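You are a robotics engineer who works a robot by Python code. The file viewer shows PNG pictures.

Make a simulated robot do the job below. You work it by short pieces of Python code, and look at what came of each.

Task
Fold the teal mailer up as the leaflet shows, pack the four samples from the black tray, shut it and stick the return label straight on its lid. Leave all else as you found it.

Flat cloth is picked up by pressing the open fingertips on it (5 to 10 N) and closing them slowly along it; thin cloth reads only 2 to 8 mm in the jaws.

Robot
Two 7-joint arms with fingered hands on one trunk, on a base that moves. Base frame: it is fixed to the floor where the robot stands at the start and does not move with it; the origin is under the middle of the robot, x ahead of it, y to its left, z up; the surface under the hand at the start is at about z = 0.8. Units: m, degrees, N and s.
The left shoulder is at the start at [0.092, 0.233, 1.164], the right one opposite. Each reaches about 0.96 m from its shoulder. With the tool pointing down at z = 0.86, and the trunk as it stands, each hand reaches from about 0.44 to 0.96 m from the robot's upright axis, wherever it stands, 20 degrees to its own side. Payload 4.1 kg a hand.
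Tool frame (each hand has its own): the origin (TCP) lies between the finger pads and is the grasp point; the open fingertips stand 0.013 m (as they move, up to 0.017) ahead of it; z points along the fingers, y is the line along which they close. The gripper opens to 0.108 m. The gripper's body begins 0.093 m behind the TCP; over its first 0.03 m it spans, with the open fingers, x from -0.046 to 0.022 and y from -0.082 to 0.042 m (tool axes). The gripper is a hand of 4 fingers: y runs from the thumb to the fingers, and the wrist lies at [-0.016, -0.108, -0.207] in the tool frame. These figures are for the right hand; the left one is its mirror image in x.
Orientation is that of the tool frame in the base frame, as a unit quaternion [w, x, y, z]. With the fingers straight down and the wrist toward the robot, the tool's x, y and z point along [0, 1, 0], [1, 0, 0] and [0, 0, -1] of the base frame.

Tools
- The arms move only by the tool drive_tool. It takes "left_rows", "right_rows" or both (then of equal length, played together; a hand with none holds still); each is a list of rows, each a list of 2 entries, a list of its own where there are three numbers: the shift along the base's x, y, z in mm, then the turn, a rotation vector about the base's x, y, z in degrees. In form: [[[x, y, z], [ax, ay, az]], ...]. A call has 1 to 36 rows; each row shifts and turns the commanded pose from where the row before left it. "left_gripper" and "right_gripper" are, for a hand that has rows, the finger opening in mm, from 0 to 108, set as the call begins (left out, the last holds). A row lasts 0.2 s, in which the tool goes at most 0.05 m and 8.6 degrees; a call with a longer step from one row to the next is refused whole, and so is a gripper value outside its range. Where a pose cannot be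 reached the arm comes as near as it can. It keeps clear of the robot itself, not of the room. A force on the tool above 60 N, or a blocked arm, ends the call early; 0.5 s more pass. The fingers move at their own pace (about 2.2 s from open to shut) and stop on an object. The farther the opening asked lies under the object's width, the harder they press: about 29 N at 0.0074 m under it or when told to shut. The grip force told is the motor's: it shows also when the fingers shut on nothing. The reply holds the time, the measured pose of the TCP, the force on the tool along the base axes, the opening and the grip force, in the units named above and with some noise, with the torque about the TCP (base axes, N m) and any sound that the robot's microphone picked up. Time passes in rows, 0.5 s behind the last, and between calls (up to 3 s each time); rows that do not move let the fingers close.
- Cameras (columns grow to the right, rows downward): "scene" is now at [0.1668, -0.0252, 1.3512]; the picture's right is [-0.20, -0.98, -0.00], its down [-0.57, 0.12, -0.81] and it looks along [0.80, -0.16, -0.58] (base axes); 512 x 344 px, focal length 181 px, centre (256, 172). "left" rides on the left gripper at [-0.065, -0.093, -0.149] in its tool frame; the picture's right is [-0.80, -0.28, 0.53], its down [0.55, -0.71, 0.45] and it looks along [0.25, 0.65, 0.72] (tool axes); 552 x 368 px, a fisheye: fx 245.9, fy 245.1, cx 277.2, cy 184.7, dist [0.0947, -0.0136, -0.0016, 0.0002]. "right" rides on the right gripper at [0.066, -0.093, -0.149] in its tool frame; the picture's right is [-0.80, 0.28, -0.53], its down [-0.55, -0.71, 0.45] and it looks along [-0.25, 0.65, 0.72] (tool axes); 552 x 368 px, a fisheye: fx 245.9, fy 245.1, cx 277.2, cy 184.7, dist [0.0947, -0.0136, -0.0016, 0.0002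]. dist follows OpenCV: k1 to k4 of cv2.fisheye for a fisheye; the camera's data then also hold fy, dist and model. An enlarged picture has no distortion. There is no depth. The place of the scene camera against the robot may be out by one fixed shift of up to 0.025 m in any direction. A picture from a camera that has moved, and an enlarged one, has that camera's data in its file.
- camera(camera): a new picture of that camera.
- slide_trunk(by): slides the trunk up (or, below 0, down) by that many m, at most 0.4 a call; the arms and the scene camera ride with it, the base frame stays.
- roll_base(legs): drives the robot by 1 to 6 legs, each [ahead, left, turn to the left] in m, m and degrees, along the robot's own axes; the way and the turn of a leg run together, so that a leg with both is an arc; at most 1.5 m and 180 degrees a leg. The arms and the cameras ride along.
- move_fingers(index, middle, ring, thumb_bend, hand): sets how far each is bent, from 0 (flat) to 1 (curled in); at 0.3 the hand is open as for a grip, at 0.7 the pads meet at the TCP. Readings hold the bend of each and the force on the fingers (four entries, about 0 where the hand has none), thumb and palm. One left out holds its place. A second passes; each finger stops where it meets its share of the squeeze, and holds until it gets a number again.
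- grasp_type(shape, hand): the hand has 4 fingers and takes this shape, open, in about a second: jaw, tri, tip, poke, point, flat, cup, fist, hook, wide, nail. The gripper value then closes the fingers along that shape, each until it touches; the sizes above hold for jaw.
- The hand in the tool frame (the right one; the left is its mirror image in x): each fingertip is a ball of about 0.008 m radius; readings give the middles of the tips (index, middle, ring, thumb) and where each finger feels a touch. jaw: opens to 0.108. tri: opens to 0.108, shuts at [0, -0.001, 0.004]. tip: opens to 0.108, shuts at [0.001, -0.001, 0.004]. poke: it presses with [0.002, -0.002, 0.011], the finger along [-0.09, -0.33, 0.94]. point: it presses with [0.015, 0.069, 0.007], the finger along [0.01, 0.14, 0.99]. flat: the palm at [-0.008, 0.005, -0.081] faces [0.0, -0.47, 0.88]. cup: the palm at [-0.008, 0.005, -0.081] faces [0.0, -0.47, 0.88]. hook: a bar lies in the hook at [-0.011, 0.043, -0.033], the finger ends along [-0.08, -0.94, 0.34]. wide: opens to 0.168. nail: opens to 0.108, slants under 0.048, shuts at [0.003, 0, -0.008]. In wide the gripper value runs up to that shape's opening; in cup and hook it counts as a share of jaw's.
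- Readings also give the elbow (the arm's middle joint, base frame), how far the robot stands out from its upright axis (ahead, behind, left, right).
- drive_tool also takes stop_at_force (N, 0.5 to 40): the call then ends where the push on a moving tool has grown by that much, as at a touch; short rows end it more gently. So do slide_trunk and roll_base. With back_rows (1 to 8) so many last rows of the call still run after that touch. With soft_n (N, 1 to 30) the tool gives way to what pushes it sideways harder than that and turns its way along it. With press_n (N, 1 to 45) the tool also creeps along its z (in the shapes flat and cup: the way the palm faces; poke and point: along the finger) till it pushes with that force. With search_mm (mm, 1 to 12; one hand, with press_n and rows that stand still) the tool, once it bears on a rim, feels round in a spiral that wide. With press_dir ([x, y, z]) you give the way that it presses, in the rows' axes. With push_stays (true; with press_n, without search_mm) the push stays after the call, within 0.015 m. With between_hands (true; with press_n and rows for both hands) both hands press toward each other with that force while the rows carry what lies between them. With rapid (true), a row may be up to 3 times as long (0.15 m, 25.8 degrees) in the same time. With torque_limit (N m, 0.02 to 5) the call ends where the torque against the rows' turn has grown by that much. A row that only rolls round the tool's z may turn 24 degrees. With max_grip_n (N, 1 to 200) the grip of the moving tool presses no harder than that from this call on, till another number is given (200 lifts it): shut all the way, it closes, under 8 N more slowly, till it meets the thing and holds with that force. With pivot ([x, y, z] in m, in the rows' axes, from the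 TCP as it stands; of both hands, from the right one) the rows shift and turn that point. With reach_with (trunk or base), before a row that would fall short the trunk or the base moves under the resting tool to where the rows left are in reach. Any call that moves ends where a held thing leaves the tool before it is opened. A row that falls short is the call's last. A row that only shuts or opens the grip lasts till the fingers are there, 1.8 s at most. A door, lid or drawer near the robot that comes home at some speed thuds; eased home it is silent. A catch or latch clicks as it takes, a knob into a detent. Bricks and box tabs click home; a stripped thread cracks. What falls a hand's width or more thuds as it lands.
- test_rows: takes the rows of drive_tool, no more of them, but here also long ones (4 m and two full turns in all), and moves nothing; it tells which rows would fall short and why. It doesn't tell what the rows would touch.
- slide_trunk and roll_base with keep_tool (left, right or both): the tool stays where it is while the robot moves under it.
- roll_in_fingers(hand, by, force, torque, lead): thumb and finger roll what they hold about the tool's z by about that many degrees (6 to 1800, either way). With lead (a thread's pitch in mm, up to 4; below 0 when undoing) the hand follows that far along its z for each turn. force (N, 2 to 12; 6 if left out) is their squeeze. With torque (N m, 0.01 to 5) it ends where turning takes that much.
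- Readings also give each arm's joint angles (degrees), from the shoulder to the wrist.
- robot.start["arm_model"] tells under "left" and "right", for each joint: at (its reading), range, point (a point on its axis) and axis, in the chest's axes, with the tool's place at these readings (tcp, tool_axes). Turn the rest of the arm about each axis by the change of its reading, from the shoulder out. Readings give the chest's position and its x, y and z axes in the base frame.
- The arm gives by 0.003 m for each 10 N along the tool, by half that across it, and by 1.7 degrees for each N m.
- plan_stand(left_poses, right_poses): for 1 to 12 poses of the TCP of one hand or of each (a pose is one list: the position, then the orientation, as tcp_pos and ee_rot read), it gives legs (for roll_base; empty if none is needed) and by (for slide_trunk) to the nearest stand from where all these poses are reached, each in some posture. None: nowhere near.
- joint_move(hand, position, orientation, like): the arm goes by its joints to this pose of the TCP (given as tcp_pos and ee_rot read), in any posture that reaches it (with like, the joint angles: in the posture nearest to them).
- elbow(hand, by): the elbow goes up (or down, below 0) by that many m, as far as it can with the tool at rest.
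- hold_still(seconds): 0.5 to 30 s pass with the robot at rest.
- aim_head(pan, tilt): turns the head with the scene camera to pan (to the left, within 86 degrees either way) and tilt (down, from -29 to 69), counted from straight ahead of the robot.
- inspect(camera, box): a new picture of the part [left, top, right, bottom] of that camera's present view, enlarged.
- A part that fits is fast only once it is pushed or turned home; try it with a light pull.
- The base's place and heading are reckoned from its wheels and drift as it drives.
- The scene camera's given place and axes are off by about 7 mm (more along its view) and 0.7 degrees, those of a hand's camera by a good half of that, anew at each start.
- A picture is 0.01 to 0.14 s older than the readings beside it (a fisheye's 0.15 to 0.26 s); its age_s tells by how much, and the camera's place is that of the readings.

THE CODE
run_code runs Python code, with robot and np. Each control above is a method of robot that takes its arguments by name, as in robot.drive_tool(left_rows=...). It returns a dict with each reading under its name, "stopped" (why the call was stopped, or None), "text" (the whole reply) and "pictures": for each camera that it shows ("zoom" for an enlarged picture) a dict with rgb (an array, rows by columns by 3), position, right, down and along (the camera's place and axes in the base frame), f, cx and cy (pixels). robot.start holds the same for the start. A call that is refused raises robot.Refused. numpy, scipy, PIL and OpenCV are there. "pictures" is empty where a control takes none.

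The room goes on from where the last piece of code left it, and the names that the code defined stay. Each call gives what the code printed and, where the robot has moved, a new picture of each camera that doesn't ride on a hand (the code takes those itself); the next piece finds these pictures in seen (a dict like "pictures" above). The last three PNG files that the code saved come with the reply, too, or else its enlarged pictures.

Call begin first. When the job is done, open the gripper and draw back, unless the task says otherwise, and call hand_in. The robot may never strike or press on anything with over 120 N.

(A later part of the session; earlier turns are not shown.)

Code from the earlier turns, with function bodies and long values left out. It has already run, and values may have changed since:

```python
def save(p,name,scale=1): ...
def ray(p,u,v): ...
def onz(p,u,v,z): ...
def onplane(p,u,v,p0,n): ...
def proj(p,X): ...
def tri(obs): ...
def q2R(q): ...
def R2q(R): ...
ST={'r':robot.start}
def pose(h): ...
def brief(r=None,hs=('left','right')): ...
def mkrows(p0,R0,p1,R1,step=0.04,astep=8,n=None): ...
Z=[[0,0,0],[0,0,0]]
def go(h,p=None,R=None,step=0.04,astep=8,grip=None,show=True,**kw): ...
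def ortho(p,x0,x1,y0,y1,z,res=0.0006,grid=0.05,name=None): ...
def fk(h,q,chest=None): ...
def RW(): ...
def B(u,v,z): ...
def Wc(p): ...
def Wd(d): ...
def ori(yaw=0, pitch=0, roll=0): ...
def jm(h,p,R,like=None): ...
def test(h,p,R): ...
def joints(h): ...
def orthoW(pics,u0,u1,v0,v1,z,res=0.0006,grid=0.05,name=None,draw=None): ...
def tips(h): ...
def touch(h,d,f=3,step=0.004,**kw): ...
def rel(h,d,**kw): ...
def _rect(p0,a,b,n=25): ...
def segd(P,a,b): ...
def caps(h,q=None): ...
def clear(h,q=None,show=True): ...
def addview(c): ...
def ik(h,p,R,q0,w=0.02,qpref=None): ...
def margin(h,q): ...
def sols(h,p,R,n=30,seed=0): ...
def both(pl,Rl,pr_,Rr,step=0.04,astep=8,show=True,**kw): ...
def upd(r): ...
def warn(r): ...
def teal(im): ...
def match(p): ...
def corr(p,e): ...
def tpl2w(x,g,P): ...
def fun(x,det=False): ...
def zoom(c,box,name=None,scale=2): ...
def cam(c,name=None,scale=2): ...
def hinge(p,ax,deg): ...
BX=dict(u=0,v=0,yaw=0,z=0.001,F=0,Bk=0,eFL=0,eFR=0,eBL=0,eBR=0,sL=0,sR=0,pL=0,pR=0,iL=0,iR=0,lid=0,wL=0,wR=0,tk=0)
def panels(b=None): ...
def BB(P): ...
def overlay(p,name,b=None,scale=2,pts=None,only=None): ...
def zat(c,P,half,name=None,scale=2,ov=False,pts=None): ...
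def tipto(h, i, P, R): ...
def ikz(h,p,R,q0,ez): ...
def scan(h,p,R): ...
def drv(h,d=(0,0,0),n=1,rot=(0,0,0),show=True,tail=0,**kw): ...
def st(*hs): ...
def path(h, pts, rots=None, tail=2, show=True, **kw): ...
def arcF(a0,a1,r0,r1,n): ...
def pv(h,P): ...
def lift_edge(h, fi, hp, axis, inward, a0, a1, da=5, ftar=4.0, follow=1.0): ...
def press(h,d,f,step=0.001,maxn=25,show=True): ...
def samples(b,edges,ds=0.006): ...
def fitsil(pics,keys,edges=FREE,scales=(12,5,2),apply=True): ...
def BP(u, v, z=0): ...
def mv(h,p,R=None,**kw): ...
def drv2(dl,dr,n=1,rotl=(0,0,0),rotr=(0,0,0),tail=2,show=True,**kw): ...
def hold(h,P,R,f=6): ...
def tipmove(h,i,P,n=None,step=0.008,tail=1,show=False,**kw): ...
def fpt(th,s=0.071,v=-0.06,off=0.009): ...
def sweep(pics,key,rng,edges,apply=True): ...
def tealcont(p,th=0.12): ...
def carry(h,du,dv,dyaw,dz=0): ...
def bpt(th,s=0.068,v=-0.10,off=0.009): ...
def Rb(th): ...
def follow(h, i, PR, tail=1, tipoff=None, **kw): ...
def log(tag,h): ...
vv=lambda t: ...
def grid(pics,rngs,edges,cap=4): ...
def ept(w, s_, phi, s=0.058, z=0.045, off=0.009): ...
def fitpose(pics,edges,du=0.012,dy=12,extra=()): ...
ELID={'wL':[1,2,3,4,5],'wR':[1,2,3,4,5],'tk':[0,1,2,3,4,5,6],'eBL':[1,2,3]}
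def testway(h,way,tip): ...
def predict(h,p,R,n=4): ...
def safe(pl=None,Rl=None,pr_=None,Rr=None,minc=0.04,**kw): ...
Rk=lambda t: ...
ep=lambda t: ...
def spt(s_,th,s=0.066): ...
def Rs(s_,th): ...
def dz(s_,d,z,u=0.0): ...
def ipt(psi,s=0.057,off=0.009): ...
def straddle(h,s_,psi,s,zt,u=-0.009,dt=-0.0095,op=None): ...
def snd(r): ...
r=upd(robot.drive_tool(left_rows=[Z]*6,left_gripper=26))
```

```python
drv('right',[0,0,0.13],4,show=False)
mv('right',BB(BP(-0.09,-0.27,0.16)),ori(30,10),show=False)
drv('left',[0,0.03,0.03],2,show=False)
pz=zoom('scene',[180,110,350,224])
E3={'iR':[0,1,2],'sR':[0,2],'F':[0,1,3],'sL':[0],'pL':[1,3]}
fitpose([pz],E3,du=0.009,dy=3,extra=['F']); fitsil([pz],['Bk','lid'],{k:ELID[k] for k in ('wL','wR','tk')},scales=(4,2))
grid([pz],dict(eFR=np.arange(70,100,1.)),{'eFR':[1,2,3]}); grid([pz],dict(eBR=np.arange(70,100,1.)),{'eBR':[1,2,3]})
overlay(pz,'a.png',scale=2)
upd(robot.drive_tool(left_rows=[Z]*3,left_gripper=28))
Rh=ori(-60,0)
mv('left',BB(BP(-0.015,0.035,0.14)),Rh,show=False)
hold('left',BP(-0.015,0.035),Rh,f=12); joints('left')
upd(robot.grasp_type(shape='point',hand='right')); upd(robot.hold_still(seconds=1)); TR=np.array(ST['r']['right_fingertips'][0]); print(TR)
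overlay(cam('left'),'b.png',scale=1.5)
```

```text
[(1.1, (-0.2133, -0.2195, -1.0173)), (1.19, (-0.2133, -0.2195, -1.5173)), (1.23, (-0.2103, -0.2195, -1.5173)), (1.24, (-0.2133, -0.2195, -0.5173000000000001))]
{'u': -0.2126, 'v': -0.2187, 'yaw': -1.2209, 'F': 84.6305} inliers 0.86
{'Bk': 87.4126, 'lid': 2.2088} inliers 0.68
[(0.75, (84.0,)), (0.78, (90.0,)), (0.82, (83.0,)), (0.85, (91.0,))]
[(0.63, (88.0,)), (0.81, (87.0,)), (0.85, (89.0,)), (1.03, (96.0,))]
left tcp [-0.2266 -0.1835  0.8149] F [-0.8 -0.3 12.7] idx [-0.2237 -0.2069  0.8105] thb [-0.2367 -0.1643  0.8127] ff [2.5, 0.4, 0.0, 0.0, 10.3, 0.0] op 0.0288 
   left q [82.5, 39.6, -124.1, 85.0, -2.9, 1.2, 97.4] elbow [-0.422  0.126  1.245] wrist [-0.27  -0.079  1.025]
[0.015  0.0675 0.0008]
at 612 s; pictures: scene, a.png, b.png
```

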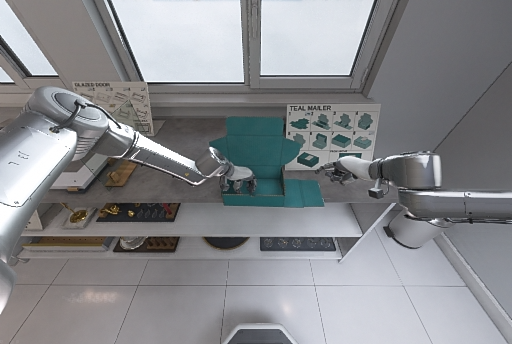

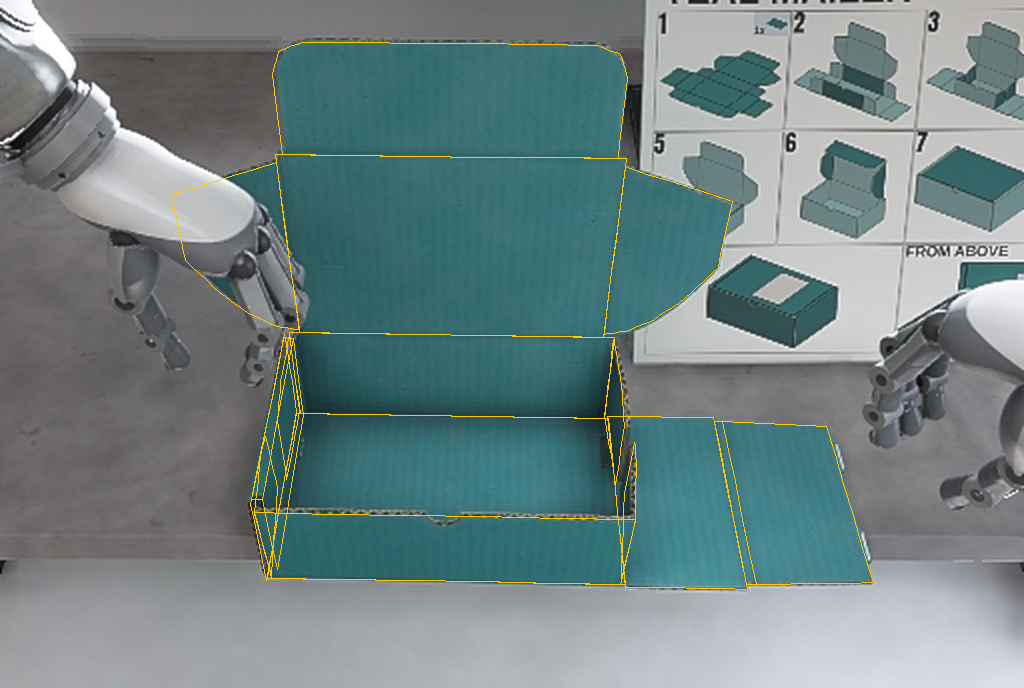

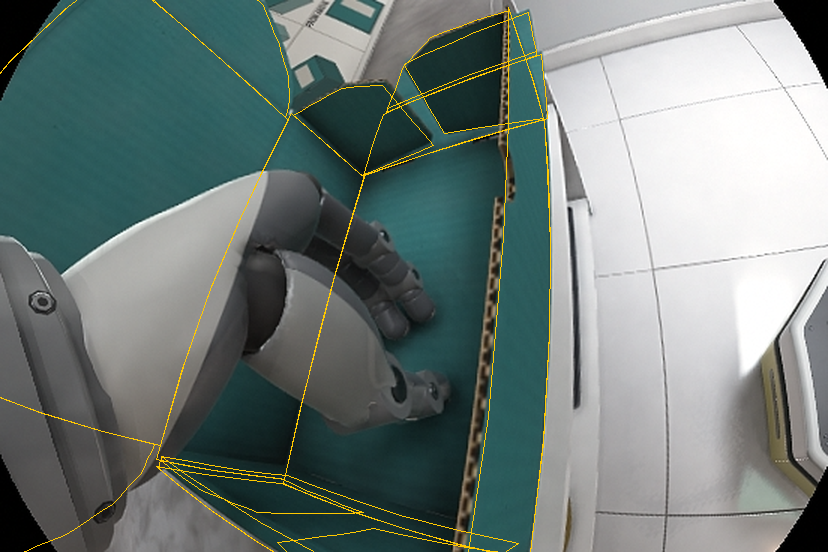

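```python
way=[(spt(-1,0)+[-0.06,0,0.07],Rs(-1,0)),(spt(-1,0)+[-0.05,0,-0.012],Rs(-1,0)),(spt(-1,0)+[0,0,-0.012],Rs(-1,0))]+[(spt(-1,t),Rs(-1,t)) for t in (0,30,60,92)]
if testway('right',way,TR):
    for P,R in way[:3]: mv('right',BB(P)-R.apply(TR),R,show=False)
    joints('right'); st()
    follow('right',0,[(spt(-1,0),Rs(-1,0))],tipoff=TR); log(0,'right')
    for a in range(0,90,15):
        follow('right',0,[(spt(-1,t),Rs(-1,t)) for t in (a+5,a+10,a+15)],tipoff=TR); log(a+15,'right')
        if not 0.3<ST['r']['right_finger forces'][0]<8: break
    BX['sR']=90; joints('right')
    zat('left',BP(0,-0.118,0.06),90,'a.png',1.3); zat('scene',BP(-0.01,-0.11,0.07),35,'b.png',1.6)
```

```text
9 every row is in reach
   right q [11.1, 39.3, -64.4, 79.3, -92.2, -51.7, 140.4] elbow [-0.709 -0.703  0.948] wrist [-0.546 -0.479  0.765]
left tcp [-0.2267 -0.1839  0.8162] F [-0.9 -0.9 12.9] idx [-0.2233 -0.2062  0.8121] thb [-0.2368 -0.1634  0.813 ] ff [1.9, 0.5, 0.0, 0.1, 10.1, 0.0] op 0.03 
right tcp [-0.3224 -0.4245  0.721 ] F [-0.6  0.1  0. ] idx [-0.2833 -0.4023  0.7735] thb [-0.3261 -0.4138  0.7657] ff [0.1, 0.0, 0.0, 0.0, 0.1, 0.1] op 0.0 
0 ff [0.3, 0.0, 0.0, 0.1, 0.0, 0.1] F [0.1 0.8 0.1] | other [1.6, 1.0, 0.0, 0.0, 7.1, 0.0] [ 1.3 -2.8  9.3] 
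15 ff [1.8, 0.0, 0.0, 0.0, 0.1, 0.0] F [-1.5 -1.  -2.1] | other [2.1, 0.2, 0.0, 0.0, 10.8, 0.0] [ 0.6 -1.3 12.8] 
30 ff [2.1, 0.0, 0.1, 0.1, 0.1, 0.1] F [-0.6 -0.7 -2.5] | other [0.1, 1.0, 0.0, 0.0, 13.4, 0.0] [ 0.6  3.2 14.6] 
45 ff [1.6, 0.1, 0.1, 0.1, 0.1, 0.0] F [-0.6 -0.6 -1.7] | other [7.0, 0.2, 0.0, 0.0, 5.9, 0.0] [ 2.3  1.7 13.2] 
60 ff [1.3, 0.1, 0.0, 0.0, 0.0, 0.1] F [-0.4 -0.7 -0.8] | other [0.0, 3.1, 0.0, 0.1, 8.2, 0.0] [ 1.7  2.4 11.1] 
75 ff [1.9, 0.0, 0.0, 0.1, 0.0, 0.2] F [ 0.3 -2.4 -0.3] | other [1.6, 0.9, 0.0, 0.0, 10.2, 0.1] [ 2.2  1.2 12.7] 
90 ff [6.7, 0.0, 0.0, 0.1, 0.0, 0.1] F [ 0.  -5.5  0.1] | other [0.0, 0.2, 0.1, 0.0, 12.9, 0.0] [ 1.2  2.6 12.2] 
   right q [42.0, 62.9, -79.9, 99.5, -58.4, -8.2, 125.4] elbow [-0.584 -0.786  1.123] wrist [-0.406 -0.543  0.981]
at 625 s; pictures: scene, a.png, b.png
```

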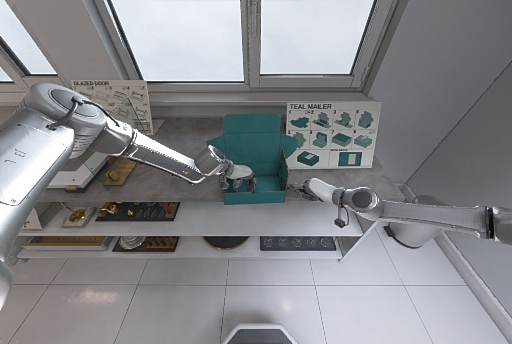

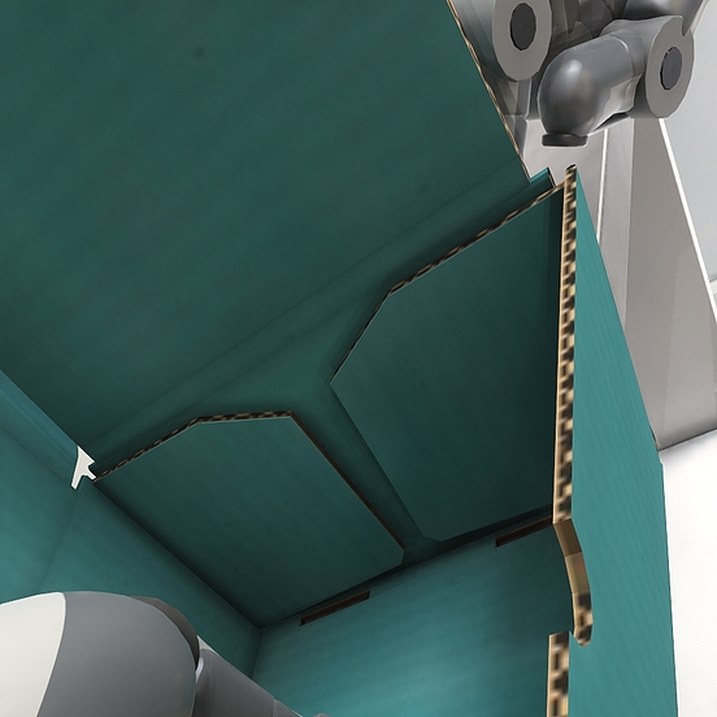

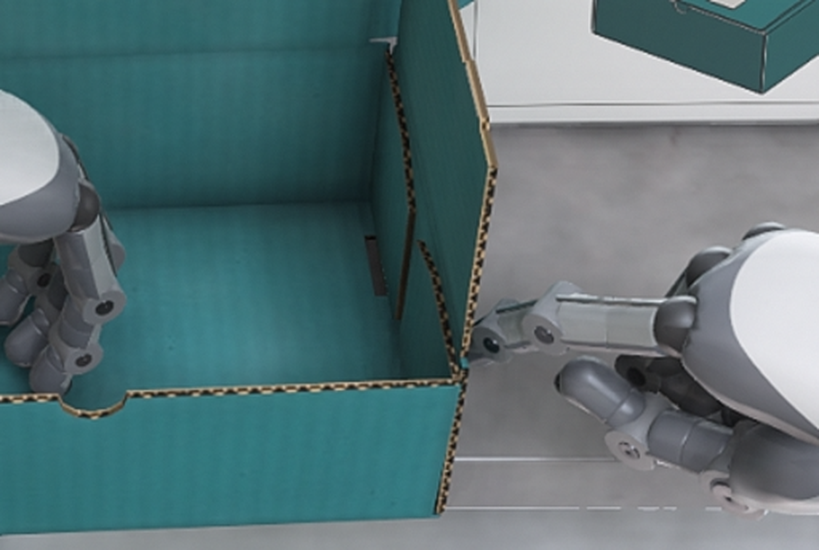

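```python
follow('right',0,[(spt(-1,t),Rs(-1,90)) for t in range(85,44,-8)],tipoff=TR,tail=2); log(45,'right')
drv('right',[-0.05,-0.03,0.0],4,show=False)
drv('right',[0,-0.02,0.08],3,show=False)
upd(robot.grasp_type(shape='jaw',hand='right')); upd(robot.drive_tool(right_rows=[Z]*6,right_gripper=58)); print(ST['r']['right_fingertips']); joints('right')
pz=zoom('scene',[190,110,350,217]); BX['sR']=55
E4={'F':[0,1,2,3],'sL':[0],'wR':[1,2,3,4,5],'tk':[0,1,2,3,4,5,6],'Bk':[3]}
fitpose([pz],E4,du=0.009,dy=5,extra=['F','Bk','lid'])
grid([pz],dict(sR=np.arange(40,80,1.)),{'iR':[0,1,2],'sR':[0]})
overlay(pz,'a.png',scale=1.8)
```

```text
45 ff [0.0, 0.1, 0.1, 0.0, 0.1, 0.0] F [ 0.9  0.4 -0.7] | other [0.1, 0.0, 0.0, 0.0, 13.5, 0.0] [ 0.4  1.3 13.5] 
[[0.0085, 0.0361, 0.0036], [-0.0107, 0.0376, 0.004], [-0.0271, 0.0368, 0.0007], [-0.0046, -0.0371, 0.0037]]
   right q [16.0, 76.1, -51.0, 111.7, -56.8, 4.0, 117.2] elbow [-0.712 -0.846  1.146] wrist [-0.477 -0.637  1.038]
[(1.2, (-0.2066, -0.2187, 2.9457666666666675)), (1.34, (-0.2066, -0.2187, 2.1124333333333336)), (1.37, (-0.2066, -0.2157, 2.9457666666666675)), (1.41, (-0.2066, -0.2187, 3.7790999999999997))]
{'u': -0.2059, 'v': -0.2177, 'yaw': 2.5845, 'F': 84.7361, 'Bk': 86.5619, 'lid': 3.1807} inliers 0.87
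[(1.15, (57.0,)), (1.24, (58.0,)), (1.88, (56.0,)), (1.91, (59.0,))]
at 633 s; pictures: scene, a.png
```

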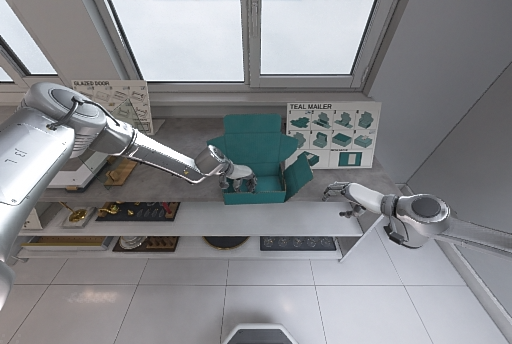

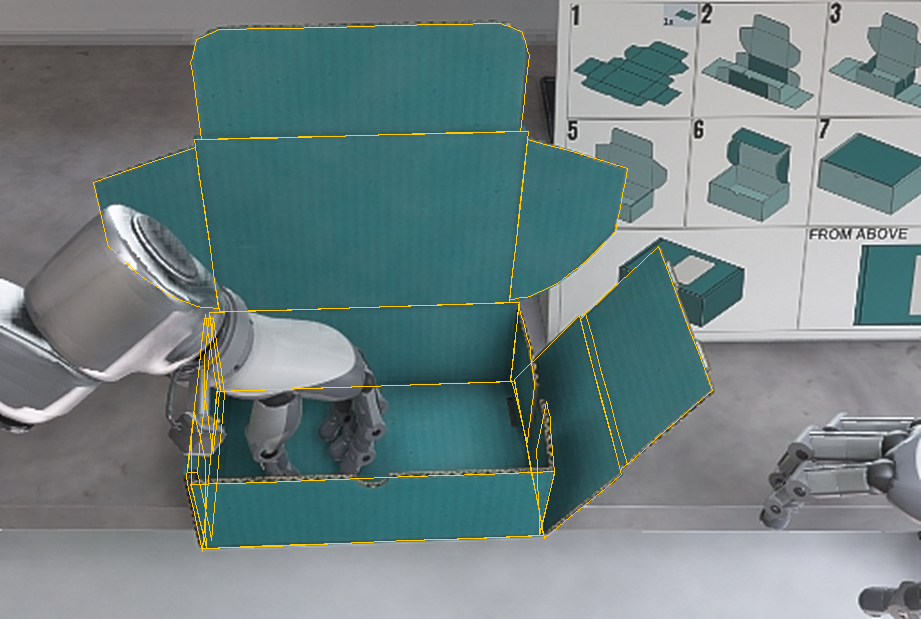

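```python
TJ=np.array(ST['r']['right_fingertips'][1])
Rj=ori(BX['yaw']+90,20)
way=[(dz(-1,-0.15,0.15,-0.04),ori(80,15)),(dz(-1,-0.13,0.118),Rj),(dz(-1,-0.01,0.145),Rj),(dz(-1,*ipt(90)),Rj),(dz(-1,*ipt(180,0.045)),ori(BX['yaw']+90,0))]
if testway('right',way,TJ):
    for P,R in way[:2]: mv('right',BB(P)-R.apply(TJ),R)
    joints('right')
    for seg in ([(-0.11,0.118),(-0.095,0.12),(-0.08,0.125)],[(-0.065,0.13),(-0.05,0.135)],[(-0.035,0.14),(-0.02,0.143),(-0.005,0.145)],[ipt(15),ipt(25)],[ipt(35),ipt(45)]):
        follow('right',1,[(dz(-1,*q),Rj) for q in seg],tipoff=TJ); log(np.round(seg[-1],3),'right')
    BX.update(sR=90,pR=22,iR=23)
    overlay(zoom('scene',[210,125,320,199]),'a.png',scale=1.3,pts=tips('right'))
    for a in (60,75,90,105,120):
        follow('right',1,[(dz(-1,*ipt(t,0.055)),Rj) for t in (a-7,a)],tipoff=TJ); log(a,'right')
        if sum(ST['r']['right_finger forces'])>8: break
    BX.update(pR=60,iR=60)
    overlay(zoom('scene',[210,125,320,199]),'b.png',scale=1.3,pts=tips('right')); zat('left',BP(0,-0.1,0.05),90,'c.png',1.3)
```

```text
8 every row is in reach
right tcp [-0.2505 -0.5243  0.9422] F [ 0.3  0.2 -1.2] idx [-0.2528 -0.4876  0.9482] thb [-0.2519 -0.5594  0.9289] ff [0.0, 0.0, 0.0, 0.0, 0.0, 0.1] op 0.0575 
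   min clearance 0.19
right tcp [-0.2022 -0.5037  0.9105] F [-0.1 -0.   0.4] idx [-0.2122 -0.469   0.9195] thb [-0.1961 -0.537   0.8943] ff [0.0, 0.0, 0.0, 0.1, 0.1, 0.0] op 0.0575 
   min clearance 0.13
   right q [49.3, 49.2, -52.7, 49.8, -47.4, 78.4, 79.0] elbow [-0.511 -0.715  1.11 ] wrist [-0.183 -0.675  1.07 ]
[-0.08   0.125] ff [0.1, 0.2, 0.1, 0.0, 0.1, 0.1] F [-0.2  0.3  0.2] | other [0.0, 0.1, 0.0, 0.0, 13.1, 0.1] [ 1.1  2.5 13.2] 
[-0.05   0.135] ff [0.0, 0.3, 0.0, 0.0, 0.0, 0.0] F [-0.2 -0.3 -0.4] | other [1.8, 0.1, 0.0, 0.0, 12.9, 0.1] [-0.4  1.9 14.3] 
[-0.005  0.145] ff [0.1, 0.7, 0.0, 0.0, 0.0, 0.0] F [-0.5 -0.4 -1.1] | other [0.2, 0.0, 0.1, 0.1, 14.2, 0.0] [ 0.2  1.  14.7] 
[0.017 0.144] ff [0.0, 1.2, 0.1, 0.1, 0.0, 0.0] F [-1.3 -1.2  0.5] | other [2.2, 0.5, 0.1, 0.0, 10.1, 0.1] [ 0.9 -0.2 13.2] 
[0.036 0.135] ff [1.4, 0.8, 0.0, 0.0, 0.0, 0.0] F [-0.  -2.1  2.4] | other [0.1, 0.0, 0.0, 0.1, 14.0, 0.1] [ 0.6  0.5 13.3] 
60 ff [1.9, 0.0, 0.0, 0.0, 0.0, 0.0] F [ 0.8 -1.   1.1] | other [1.2, 0.6, 0.1, 0.1, 10.8, 0.0] [ 1.7  1.5 12. ] 
75 ff [0.1, 1.9, 0.0, 0.1, 0.0, 0.0] F [0.5 0.1 1.9] | other [3.6, 0.1, 0.0, 0.1, 9.3, 0.1] [ 1.1  0.6 12.7] 
90 ff [0.0, 1.4, 0.1, 0.0, 0.3, 0.1] F [-0.8 -0.   1.5] | other [1.8, 0.1, 0.0, 0.0, 11.4, 0.0] [ 1.4 -0.1 13.6] 
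105 ff [0.0, 1.4, 0.0, 0.0, 0.9, 0.0] F [ 0.4 -1.2  2.4] | other [1.7, 0.1, 0.0, 0.0, 11.7, 0.0] [ 1.3  0.7 12. ] 
120 ff [0.7, 0.7, 0.1, 0.0, 0.1, 0.0] F [0.5 0.3 1.7] | other [0.5, 0.0, 0.0, 0.0, 13.0, 0.0] [ 0.9 -0.9 12.7]
at 647 s; pictures: scene, a.png, b.png, c.png
```

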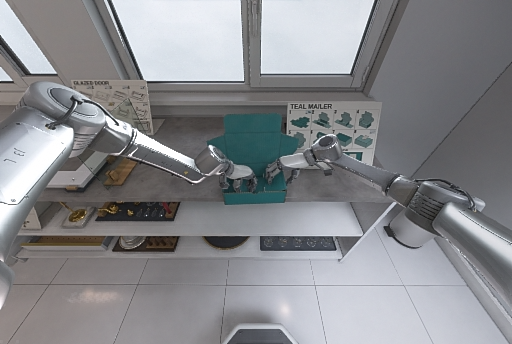

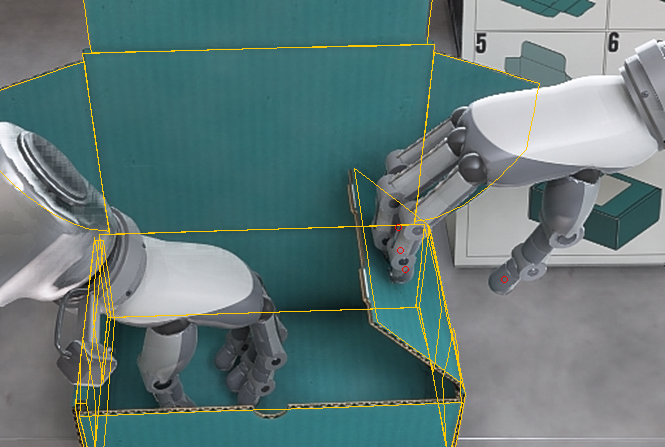

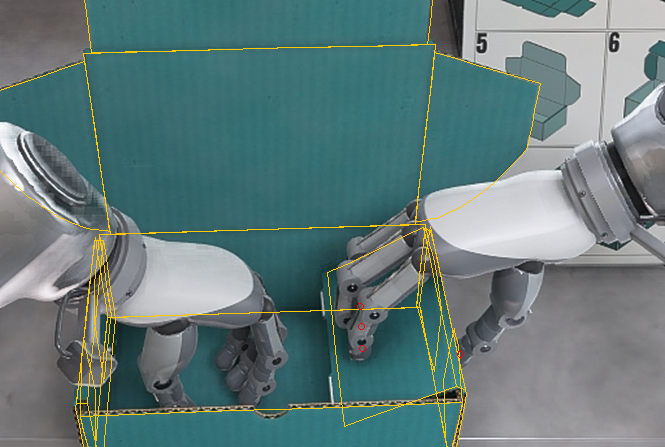

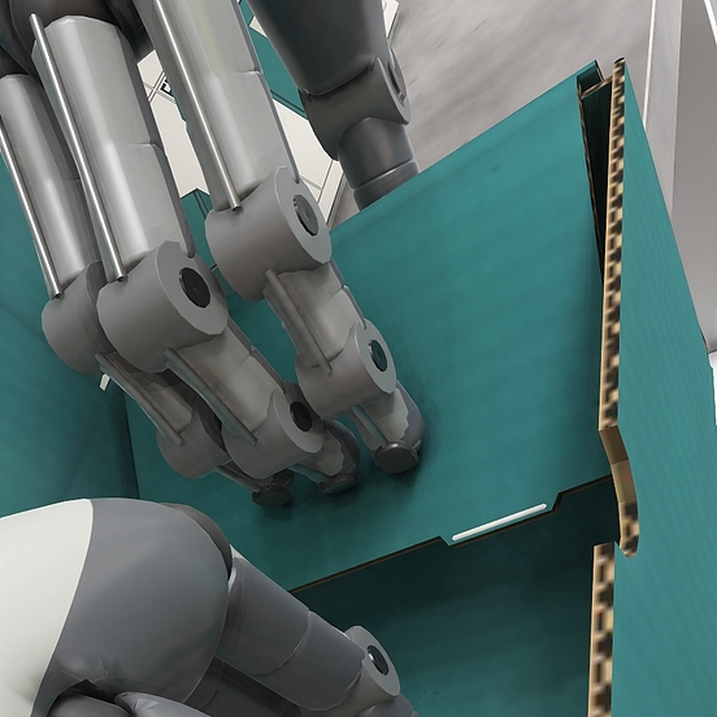

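```python
for psi,s,zt in [(128,0.054,0.042),(137,0.054,0.039),(146,0.054,0.036),(155,0.054,0.034),(163,0.054,0.033)]:
    r=straddle('right',-1,psi,s,zt,dt=-0.0105)
zat('left',BP(0,-0.1,0.03),70,'a.png',1.3)
r=upd(robot.drive_tool(right_rows=[[[0,0,1.0],[0,0,0]]]*2+[Z]*2,right_gripper=2,max_grip_n=20)); st('right'); print(snd(r))
for i in range(12):
    Fv=Wd(r['right_contact_force'])
    dv=np.clip(Fv[1]*0.0003,-0.001,0.001); dzz=0.0012 if Fv[2]>-1.5 else 0.0
    r=drv('right',[0,dv,dzz],1,tail=2); 
    if snd(r): print(snd(r))
    if r['right_opening']<0.0085: break
zat('left',BP(0,-0.11,0.015),55,'b.png',1.3)
```

```text
128 ff [1.5, 0.6, 0.1, 0.1, 3.6, 0.1] F [-0.2 -0.7 -0.8] | other [1.6, 0.1, 0.0, 0.0, 10.5, 0.1] [ 1.6 -0.7 11.5] 
    op 0.0484 d thumb/finger [np.float64(-0.0099), np.float64(0.0525)]
137 ff [1.4, 0.6, 0.1, 0.0, 4.0, 0.1] F [-1.5 -3.1  2.6] | other [0.5, 0.0, 0.0, 0.0, 12.5, 0.0] [ 0.7 -0.5 13.6] 
    op 0.0436 d thumb/finger [np.float64(-0.0093), np.float64(0.049)]
146 ff [1.3, 0.2, 0.0, 0.0, 2.9, 0.0] F [ 0.3 -2.7  3.2] | other [0.0, 0.1, 0.0, 0.0, 14.8, 0.0] [-0.1  1.7 15.1] 
    op 0.0366 d thumb/finger [np.float64(-0.0078), np.float64(0.0418)]
155 ff [0.8, 0.5, 0.0, 0.0, 3.6, 0.0] F [ 0.8 -3.   3.5] | other [3.2, 0.0, 0.0, 0.0, 10.0, 0.0] [ 0.   2.1 13.2] 
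    op 0.0298 d thumb/finger [np.float64(-0.0092), np.float64(0.0354)]
163 ff [3.3, 1.5, 0.6, 0.1, 7.3, 0.0] F [ 1.1 -2.3  1.8] | other [2.4, 0.0, 0.0, 0.0, 11.7, 0.0] [-0.5  3.7 14.3] 
    op 0.026 d thumb/finger [np.float64(-0.0079), np.float64(0.0306)]
right tcp [-0.2094 -0.3268  0.8369] F [ 2.  -4.5  0. ] idx [-0.2192 -0.31    0.8334] thb [-0.2086 -0.3441  0.8347] ff [7.2, 3.6, 1.2, 0.0, 16.7, 0.1] op 0.0238 
[]
right tcp [-0.2108 -0.3273  0.8367] F [0.2 0.  0.6] idx [-0.2204 -0.3102  0.8332] thb [-0.21   -0.3443  0.8338] ff [7.3, 4.4, 1.9, 0.1, 14.5, 0.1] op 0.0227 
right tcp [-0.2117 -0.3266  0.8392] F [0.5 1.  0.3] idx [-0.2213 -0.3095  0.8357] thb [-0.2109 -0.3436  0.8363] ff [8.4, 5.9, 2.1, 0.0, 15.0, 0.0] op 0.0201 
right tcp [-0.2109 -0.3281  0.8396] F [-0.4  0.7 -0.4] idx [-0.2217 -0.3111  0.8357] thb [-0.2098 -0.3431  0.8373] ff [6.9, 5.3, 1.8, 0.0, 14.4, 0.0] op 0.0198 
right tcp [-0.2109 -0.3283  0.8428] F [ 0.7 -1.4  0.7] idx [-0.2214 -0.3129  0.8391] thb [-0.2099 -0.3433  0.8405] ff [6.6, 4.4, 1.9, 0.0, 15.2, 0.0] op 0.0186 
right tcp [-0.2112 -0.327   0.842 ] F [-0.1 -2.4 -0.5] idx [-0.2217 -0.3116  0.8383] thb [-0.2105 -0.3432  0.8384] ff [5.9, 4.0, 2.1, 0.0, 14.8, 0.0] op 0.0182 
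right tcp [-0.2113 -0.3281  0.8453] F [ 0.3 -1.4 -2. ] idx [-0.2211 -0.3126  0.8419] thb [-0.2106 -0.3428  0.8433] ff [6.1, 4.7, 1.5, 0.0, 14.3, 0.1] op 0.0164 
right tcp [-0.2113 -0.3286  0.8451] F [ 1.3 -0.3 -2.1] idx [-0.2229 -0.315   0.8415] thb [-0.2106 -0.3433  0.8431] ff [5.9, 4.5, 1.4, 0.0, 13.3, 0.0] op 0.0167 
right tcp [-0.2121 -0.3282  0.8444] F [ 1.  -2.3 -1.4] idx [-0.2236 -0.3146  0.8408] thb [-0.2113 -0.3429  0.8424] ff [6.2, 4.3, 1.3, 0.1, 14.0, 0.1] op 0.0153 
right tcp [-0.2119 -0.3287  0.8447] F [ 0.7 -1.2 -1.9] idx [-0.2214 -0.3166  0.8413] thb [-0.2107 -0.3426  0.8413] ff [6.4, 4.8, 1.1, 0.0, 14.3, 0.1] op 0.0138 
right tcp [-0.2117 -0.3285  0.8452] F [ 0.3 -0.3 -2.9] idx [-0.2212 -0.3164  0.8418] thb [-0.2109 -0.342   0.8425] ff [6.8, 5.1, 1.3, 0.1, 13.9, 0.0] op 0.0139 
right tcp [-0.2117 -0.3289  0.8453] F [ 0.4 -1.6 -1.7] idx [-0.2212 -0.3168  0.8419] thb [-0.2108 -0.3424  0.8426] ff [5.9, 4.9, 0.9, 0.0, 13.3, 0.0] op 0.0127 
right tcp [-0.2118 -0.329   0.8453] F [ 1.  -1.7 -2.3] idx [-0.2215 -0.3169  0.8424] thb [-0.2109 -0.3425  0.8426] ff [6.0, 4.8, 0.8, 0.0, 13.8, 0.0] op 0.0126
at 670 s; pictures: scene, a.png, b.png
```

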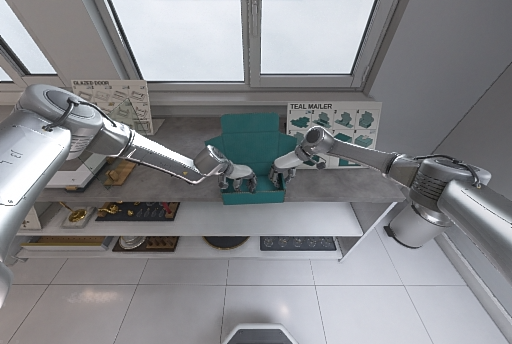

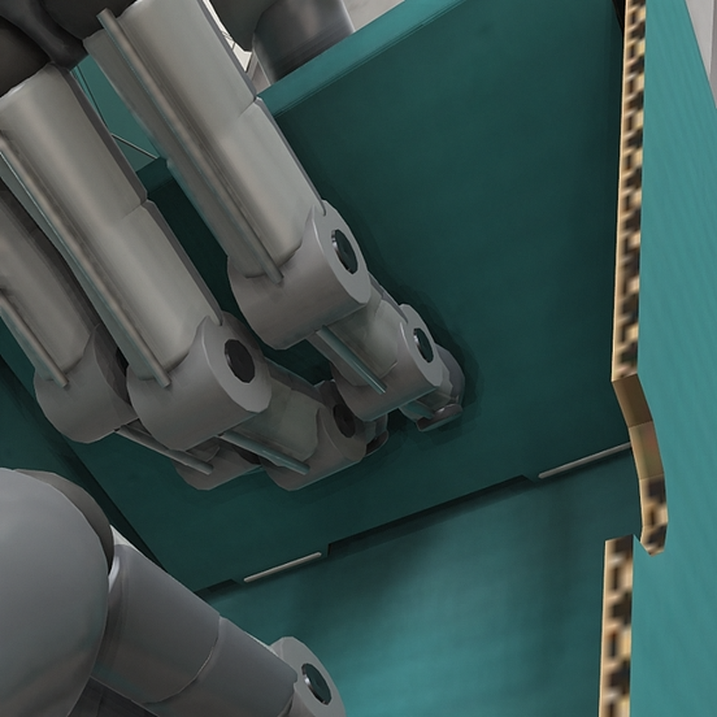

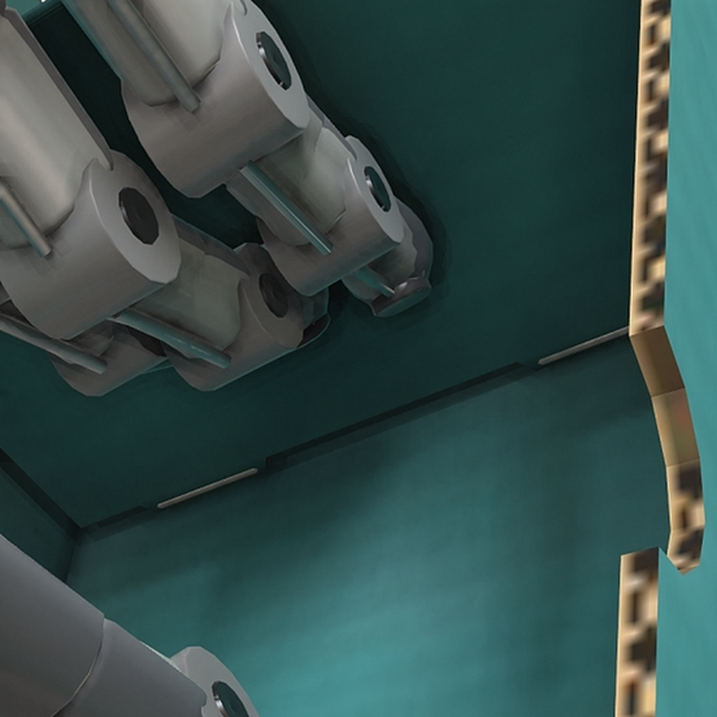

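```python
r=upd(robot.drive_tool(right_rows=[Z]*5,right_gripper=0,max_grip_n=30)); st('right'); print(snd(r))
for i in range(4):
    if r['right_opening']<0.008: break
    Fv=Wd(r['right_contact_force']); r=drv('right',[0,np.clip(Fv[1]*0.0003,-0.001,0.001),0],1,tail=4); print(snd(r))
zat('left',BP(0,-0.11,0.015),55,'b.png',1.3)
```

```text
right tcp [-0.2109 -0.3325  0.8446] F [ 1.1 -5.1 -2.3] idx [-0.2208 -0.3238  0.8413] thb [-0.2106 -0.3421  0.8422] ff [9.6, 6.0, 1.9, 0.0, 22.8, 0.0] op 0.0088 
[]
right tcp [-0.2104 -0.331   0.845 ] F [ 1.6 -2.6 -3.1] idx [-0.2203 -0.3223  0.8417] thb [-0.2101 -0.3405  0.8426] ff [9.3, 6.0, 3.2, 0.0, 22.2, 0.0] op 0.0082 
[]
right tcp [-0.2112 -0.3319  0.8464] F [ 0.9 -2.9 -2.8] idx [-0.2216 -0.3228  0.8429] thb [-0.2109 -0.3414  0.8441] ff [9.3, 6.0, 4.1, 0.0, 22.4, 0.0] op 0.0074 
[]
at 674 s; pictures: scene, b.png
```

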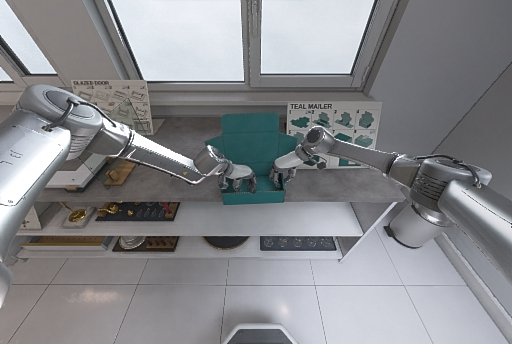

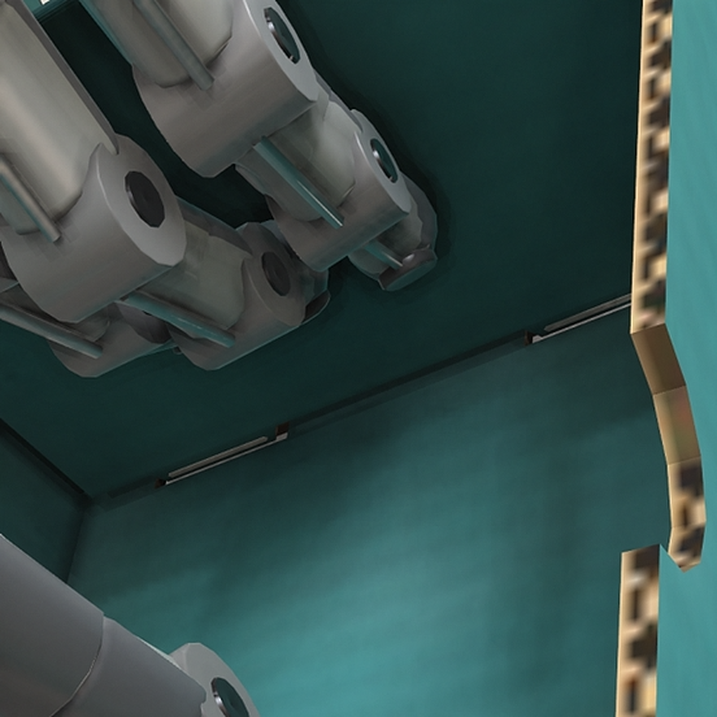

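```python
for i in range(14):
    Fv=Wd(r['right_contact_force']); r=drv('right',[0,np.clip(Fv[1]*0.0002,-0.0006,0.0006),-0.0013],1,tail=1,show=False)
    if snd(r): print(snd(r))
    if r['right_contact_force'][2]>9: break
st('right'); zat('left',BP(0,-0.11,0.015),55,'a.png',1.3)
r=upd(robot.drive_tool(right_rows=[Z]*6,right_gripper=14)); st('right'); print(snd(r))
zat('left',BP(0,-0.11,0.015),55,'b.png',1.3)
```

```text
right tcp [-0.212  -0.3332  0.8371] F [-1.8 -0.7  9.1] idx [-0.223  -0.3241  0.8337] thb [-0.2117 -0.3427  0.8347] ff [12.6, 8.0, 3.4, 0.0, 24.9, 0.1] op 0.0083 
  !! heard: click, click
right tcp [-0.2107 -0.3344  0.8377] F [-0.9 -0.2 -0.3] idx [-0.2202 -0.3229  0.8338] thb [-0.2106 -0.347   0.8354] ff [0.6, 0.0, 0.0, 0.0, 0.2, 0.0] op 0.0147 
['heard: click, click']
at 688 s; pictures: scene, a.png, b.png
```

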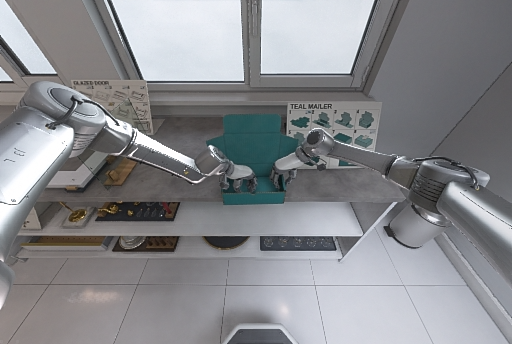

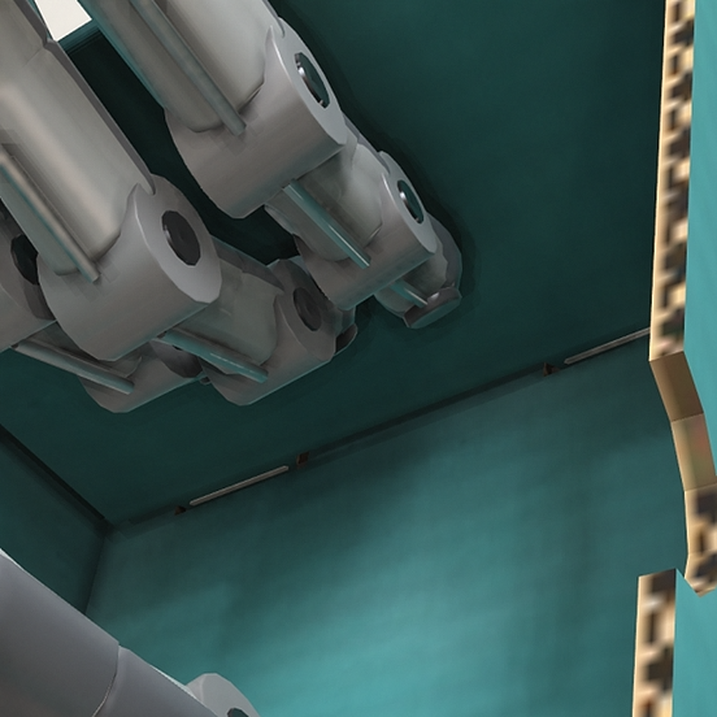

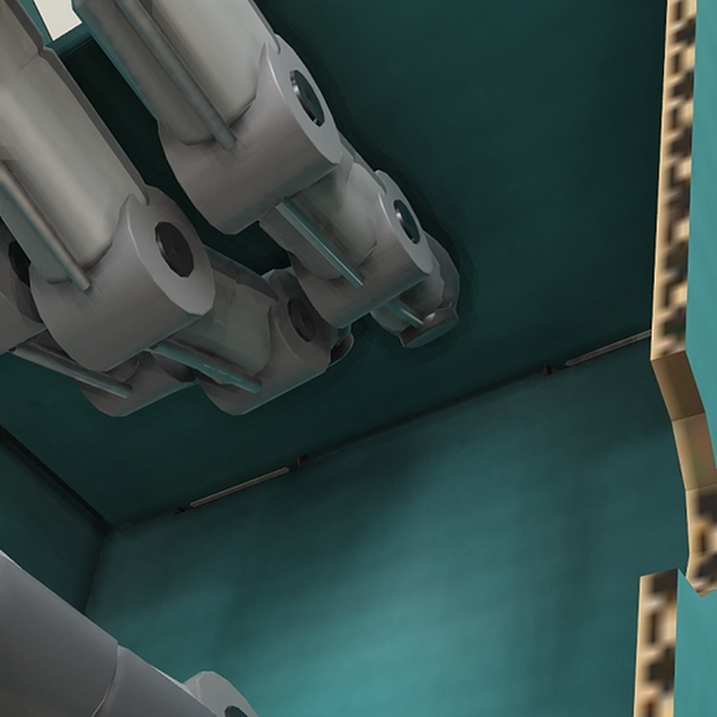

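```python
r=upd(robot.drive_tool(right_rows=[Z]*5,right_gripper=34)); st('right')
drv('right',[0,0,0.075],4,show=False); BX.update(sR=90,pR=90,iR=90)
pz=zoom('scene',[190,110,350,217])
E5={'F':[0,1,2,3],'sL':[0],'sR':[0],'pR':[1,3],'pL':[1,3],'wR':[1,2,3,4,5],'tk':[0,1,2,3,4,5,6],'Bk':[3]}
fitpose([pz],E5,du=0.006,dy=3,extra=['F','Bk','lid'])
zat('left',BP(0.04,-0.113,0.002),22,'a.png',1.3); zat('left',BP(0,-0.11,0.04),80,'b.png',1.3); zat('scene',BP(-0.02,0,0.05),45,'c.png',2)
```

```text
right tcp [-0.2109 -0.3345  0.8378] F [ 0.2 -0.9  0.6] idx [-0.2197 -0.3091  0.8346] thb [-0.208  -0.3596  0.8343] ff [0.1, 0.0, 0.0, 0.0, 0.1, 0.0] op 0.0327 
[(2.35, (-0.2079, -0.2137, 2.0845)), (2.35, (-0.2079, -0.2137, 1.5844999999999998)), (2.41, (-0.2079, -0.2157, 2.0845)), (2.41, (-0.2079, -0.2157, 1.5844999999999998))]
{'u': -0.2085, 'v': -0.2145, 'yaw': 1.7862, 'F': 85.0137, 'Bk': 86.6387, 'lid': 3.0686} inliers 0.68
at 691 s; pictures: scene, a.png, b.png, c.png
```

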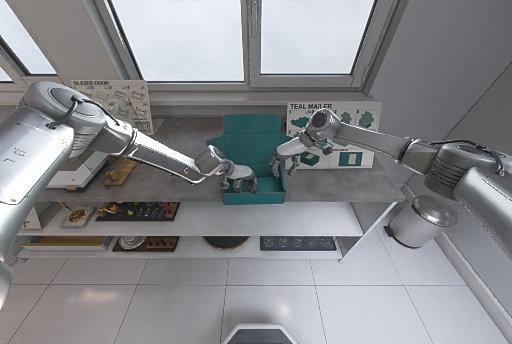

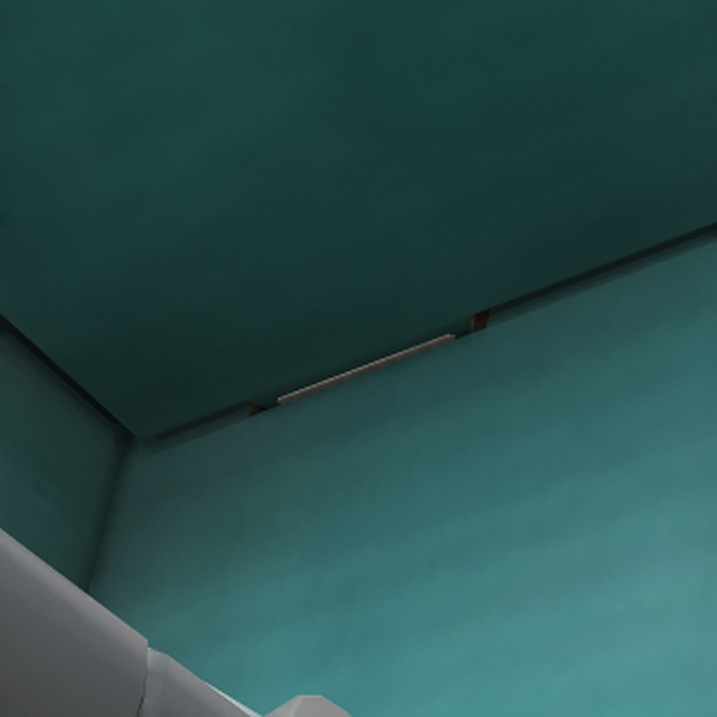

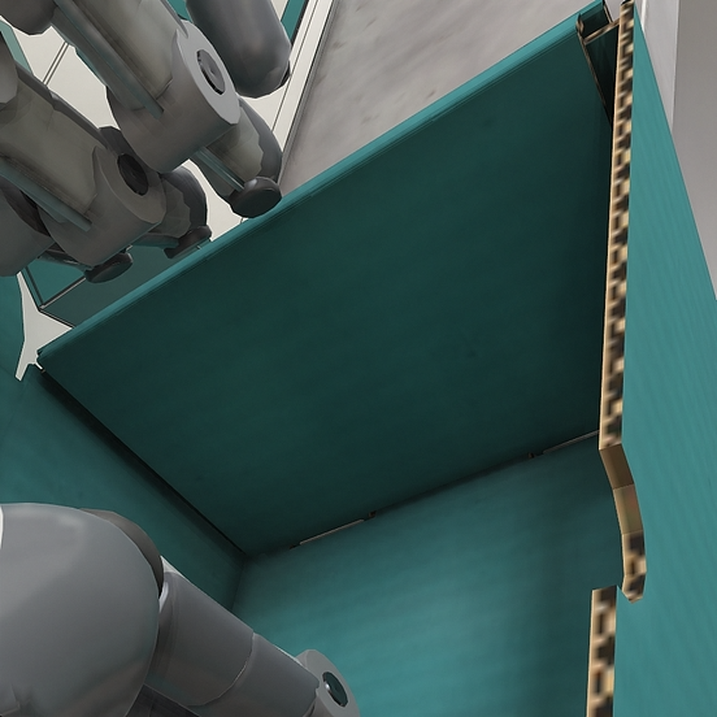

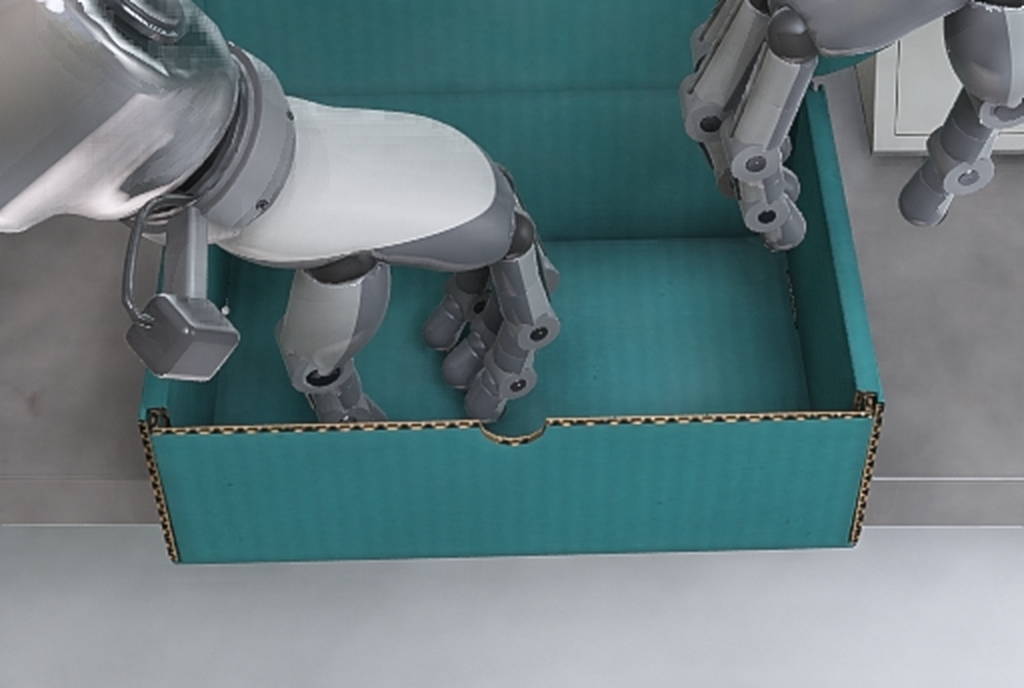

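```python
drv('left',[0,0,0.11],4,show=False)
mv('left',BB(BP(-0.009,0.117,0.125)),ori(BX['yaw']-90),show=False)
upd(robot.drive_tool(left_rows=[Z]*3,right_rows=[Z]*3,left_gripper=34,right_gripper=30))
Rh=ori(60,0)
mv('right',BB(BP(-0.015,-0.04,0.125)),Rh,show=False)
hold('right',BP(-0.015,-0.04),Rh,f=10)
mv('left',BB(BP(-0.009,0.1165,0.034)),ori(BX['yaw']-90))
zat('right',BP(0.0,0.11,0.015),55,'a.png',1.3)
r=upd(robot.drive_tool(left_rows=[Z]*8,left_gripper=0,max_grip_n=30)); st('left')
for i in range(10):
    Fv=Wd(r['left_contact_force']); r=drv('left',[0,np.clip(Fv[1]*0.0002,-0.0006,0.0006),-0.001],1,tail=1,show=False)
    if r['left_contact_force'][2]>9 or snd(r): break
st('left'); zat('right',BP(0.0,0.11,0.015),55,'b.png',1.3)
r=upd(robot.drive_tool(left_rows=[Z]*6,left_gripper=14)); st('left'); zat('right',BP(0.0,0.11,0.015),55,'c.png',1.3)
```

```text
right tcp [-0.2229 -0.2539  0.8156] F [ 0.  -0.3  9.8] idx [-0.2186 -0.2304  0.8107] thb [-0.2341 -0.274   0.813 ] ff [6.9, 0.0, 0.1, 0.1, 3.5, 0.0] op 0.0301 
left tcp [-0.2227 -0.0994  0.8331] F [-0.1  0.7 -0.5] idx [-0.2306 -0.1232  0.8293] thb [-0.2212 -0.0741  0.8298] ff [0.0, 0.0, 0.0, 0.1, 0.0, 0.0] op 0.0341 
   min clearance 0.249
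  !! heard: click, click
left tcp [-0.2231 -0.1001  0.8334] F [ 0.4 -0.9 -0.2] idx [-0.2337 -0.1078  0.8298] thb [-0.2241 -0.0886  0.8314] ff [17.0, 8.0, 4.4, 0.0, 28.1, 0.1] op 0.0038 
left tcp [-0.2228 -0.1014  0.833 ] F [-0.6  0.6 10.7] idx [-0.2334 -0.1091  0.8294] thb [-0.223  -0.0893  0.8318] ff [17.3, 8.3, 4.5, 0.1, 30.9, 0.0] op 0.0035 
left tcp [-0.2229 -0.1008  0.8336] F [-0.4 -0.5  0.5] idx [-0.2314 -0.1169  0.8295] thb [-0.2235 -0.0846  0.8299] ff [0.0, 0.0, 0.0, 0.1, 0.0, 0.0] op 0.0157
at 714 s; pictures: scene, a.png, b.png, c.png
```

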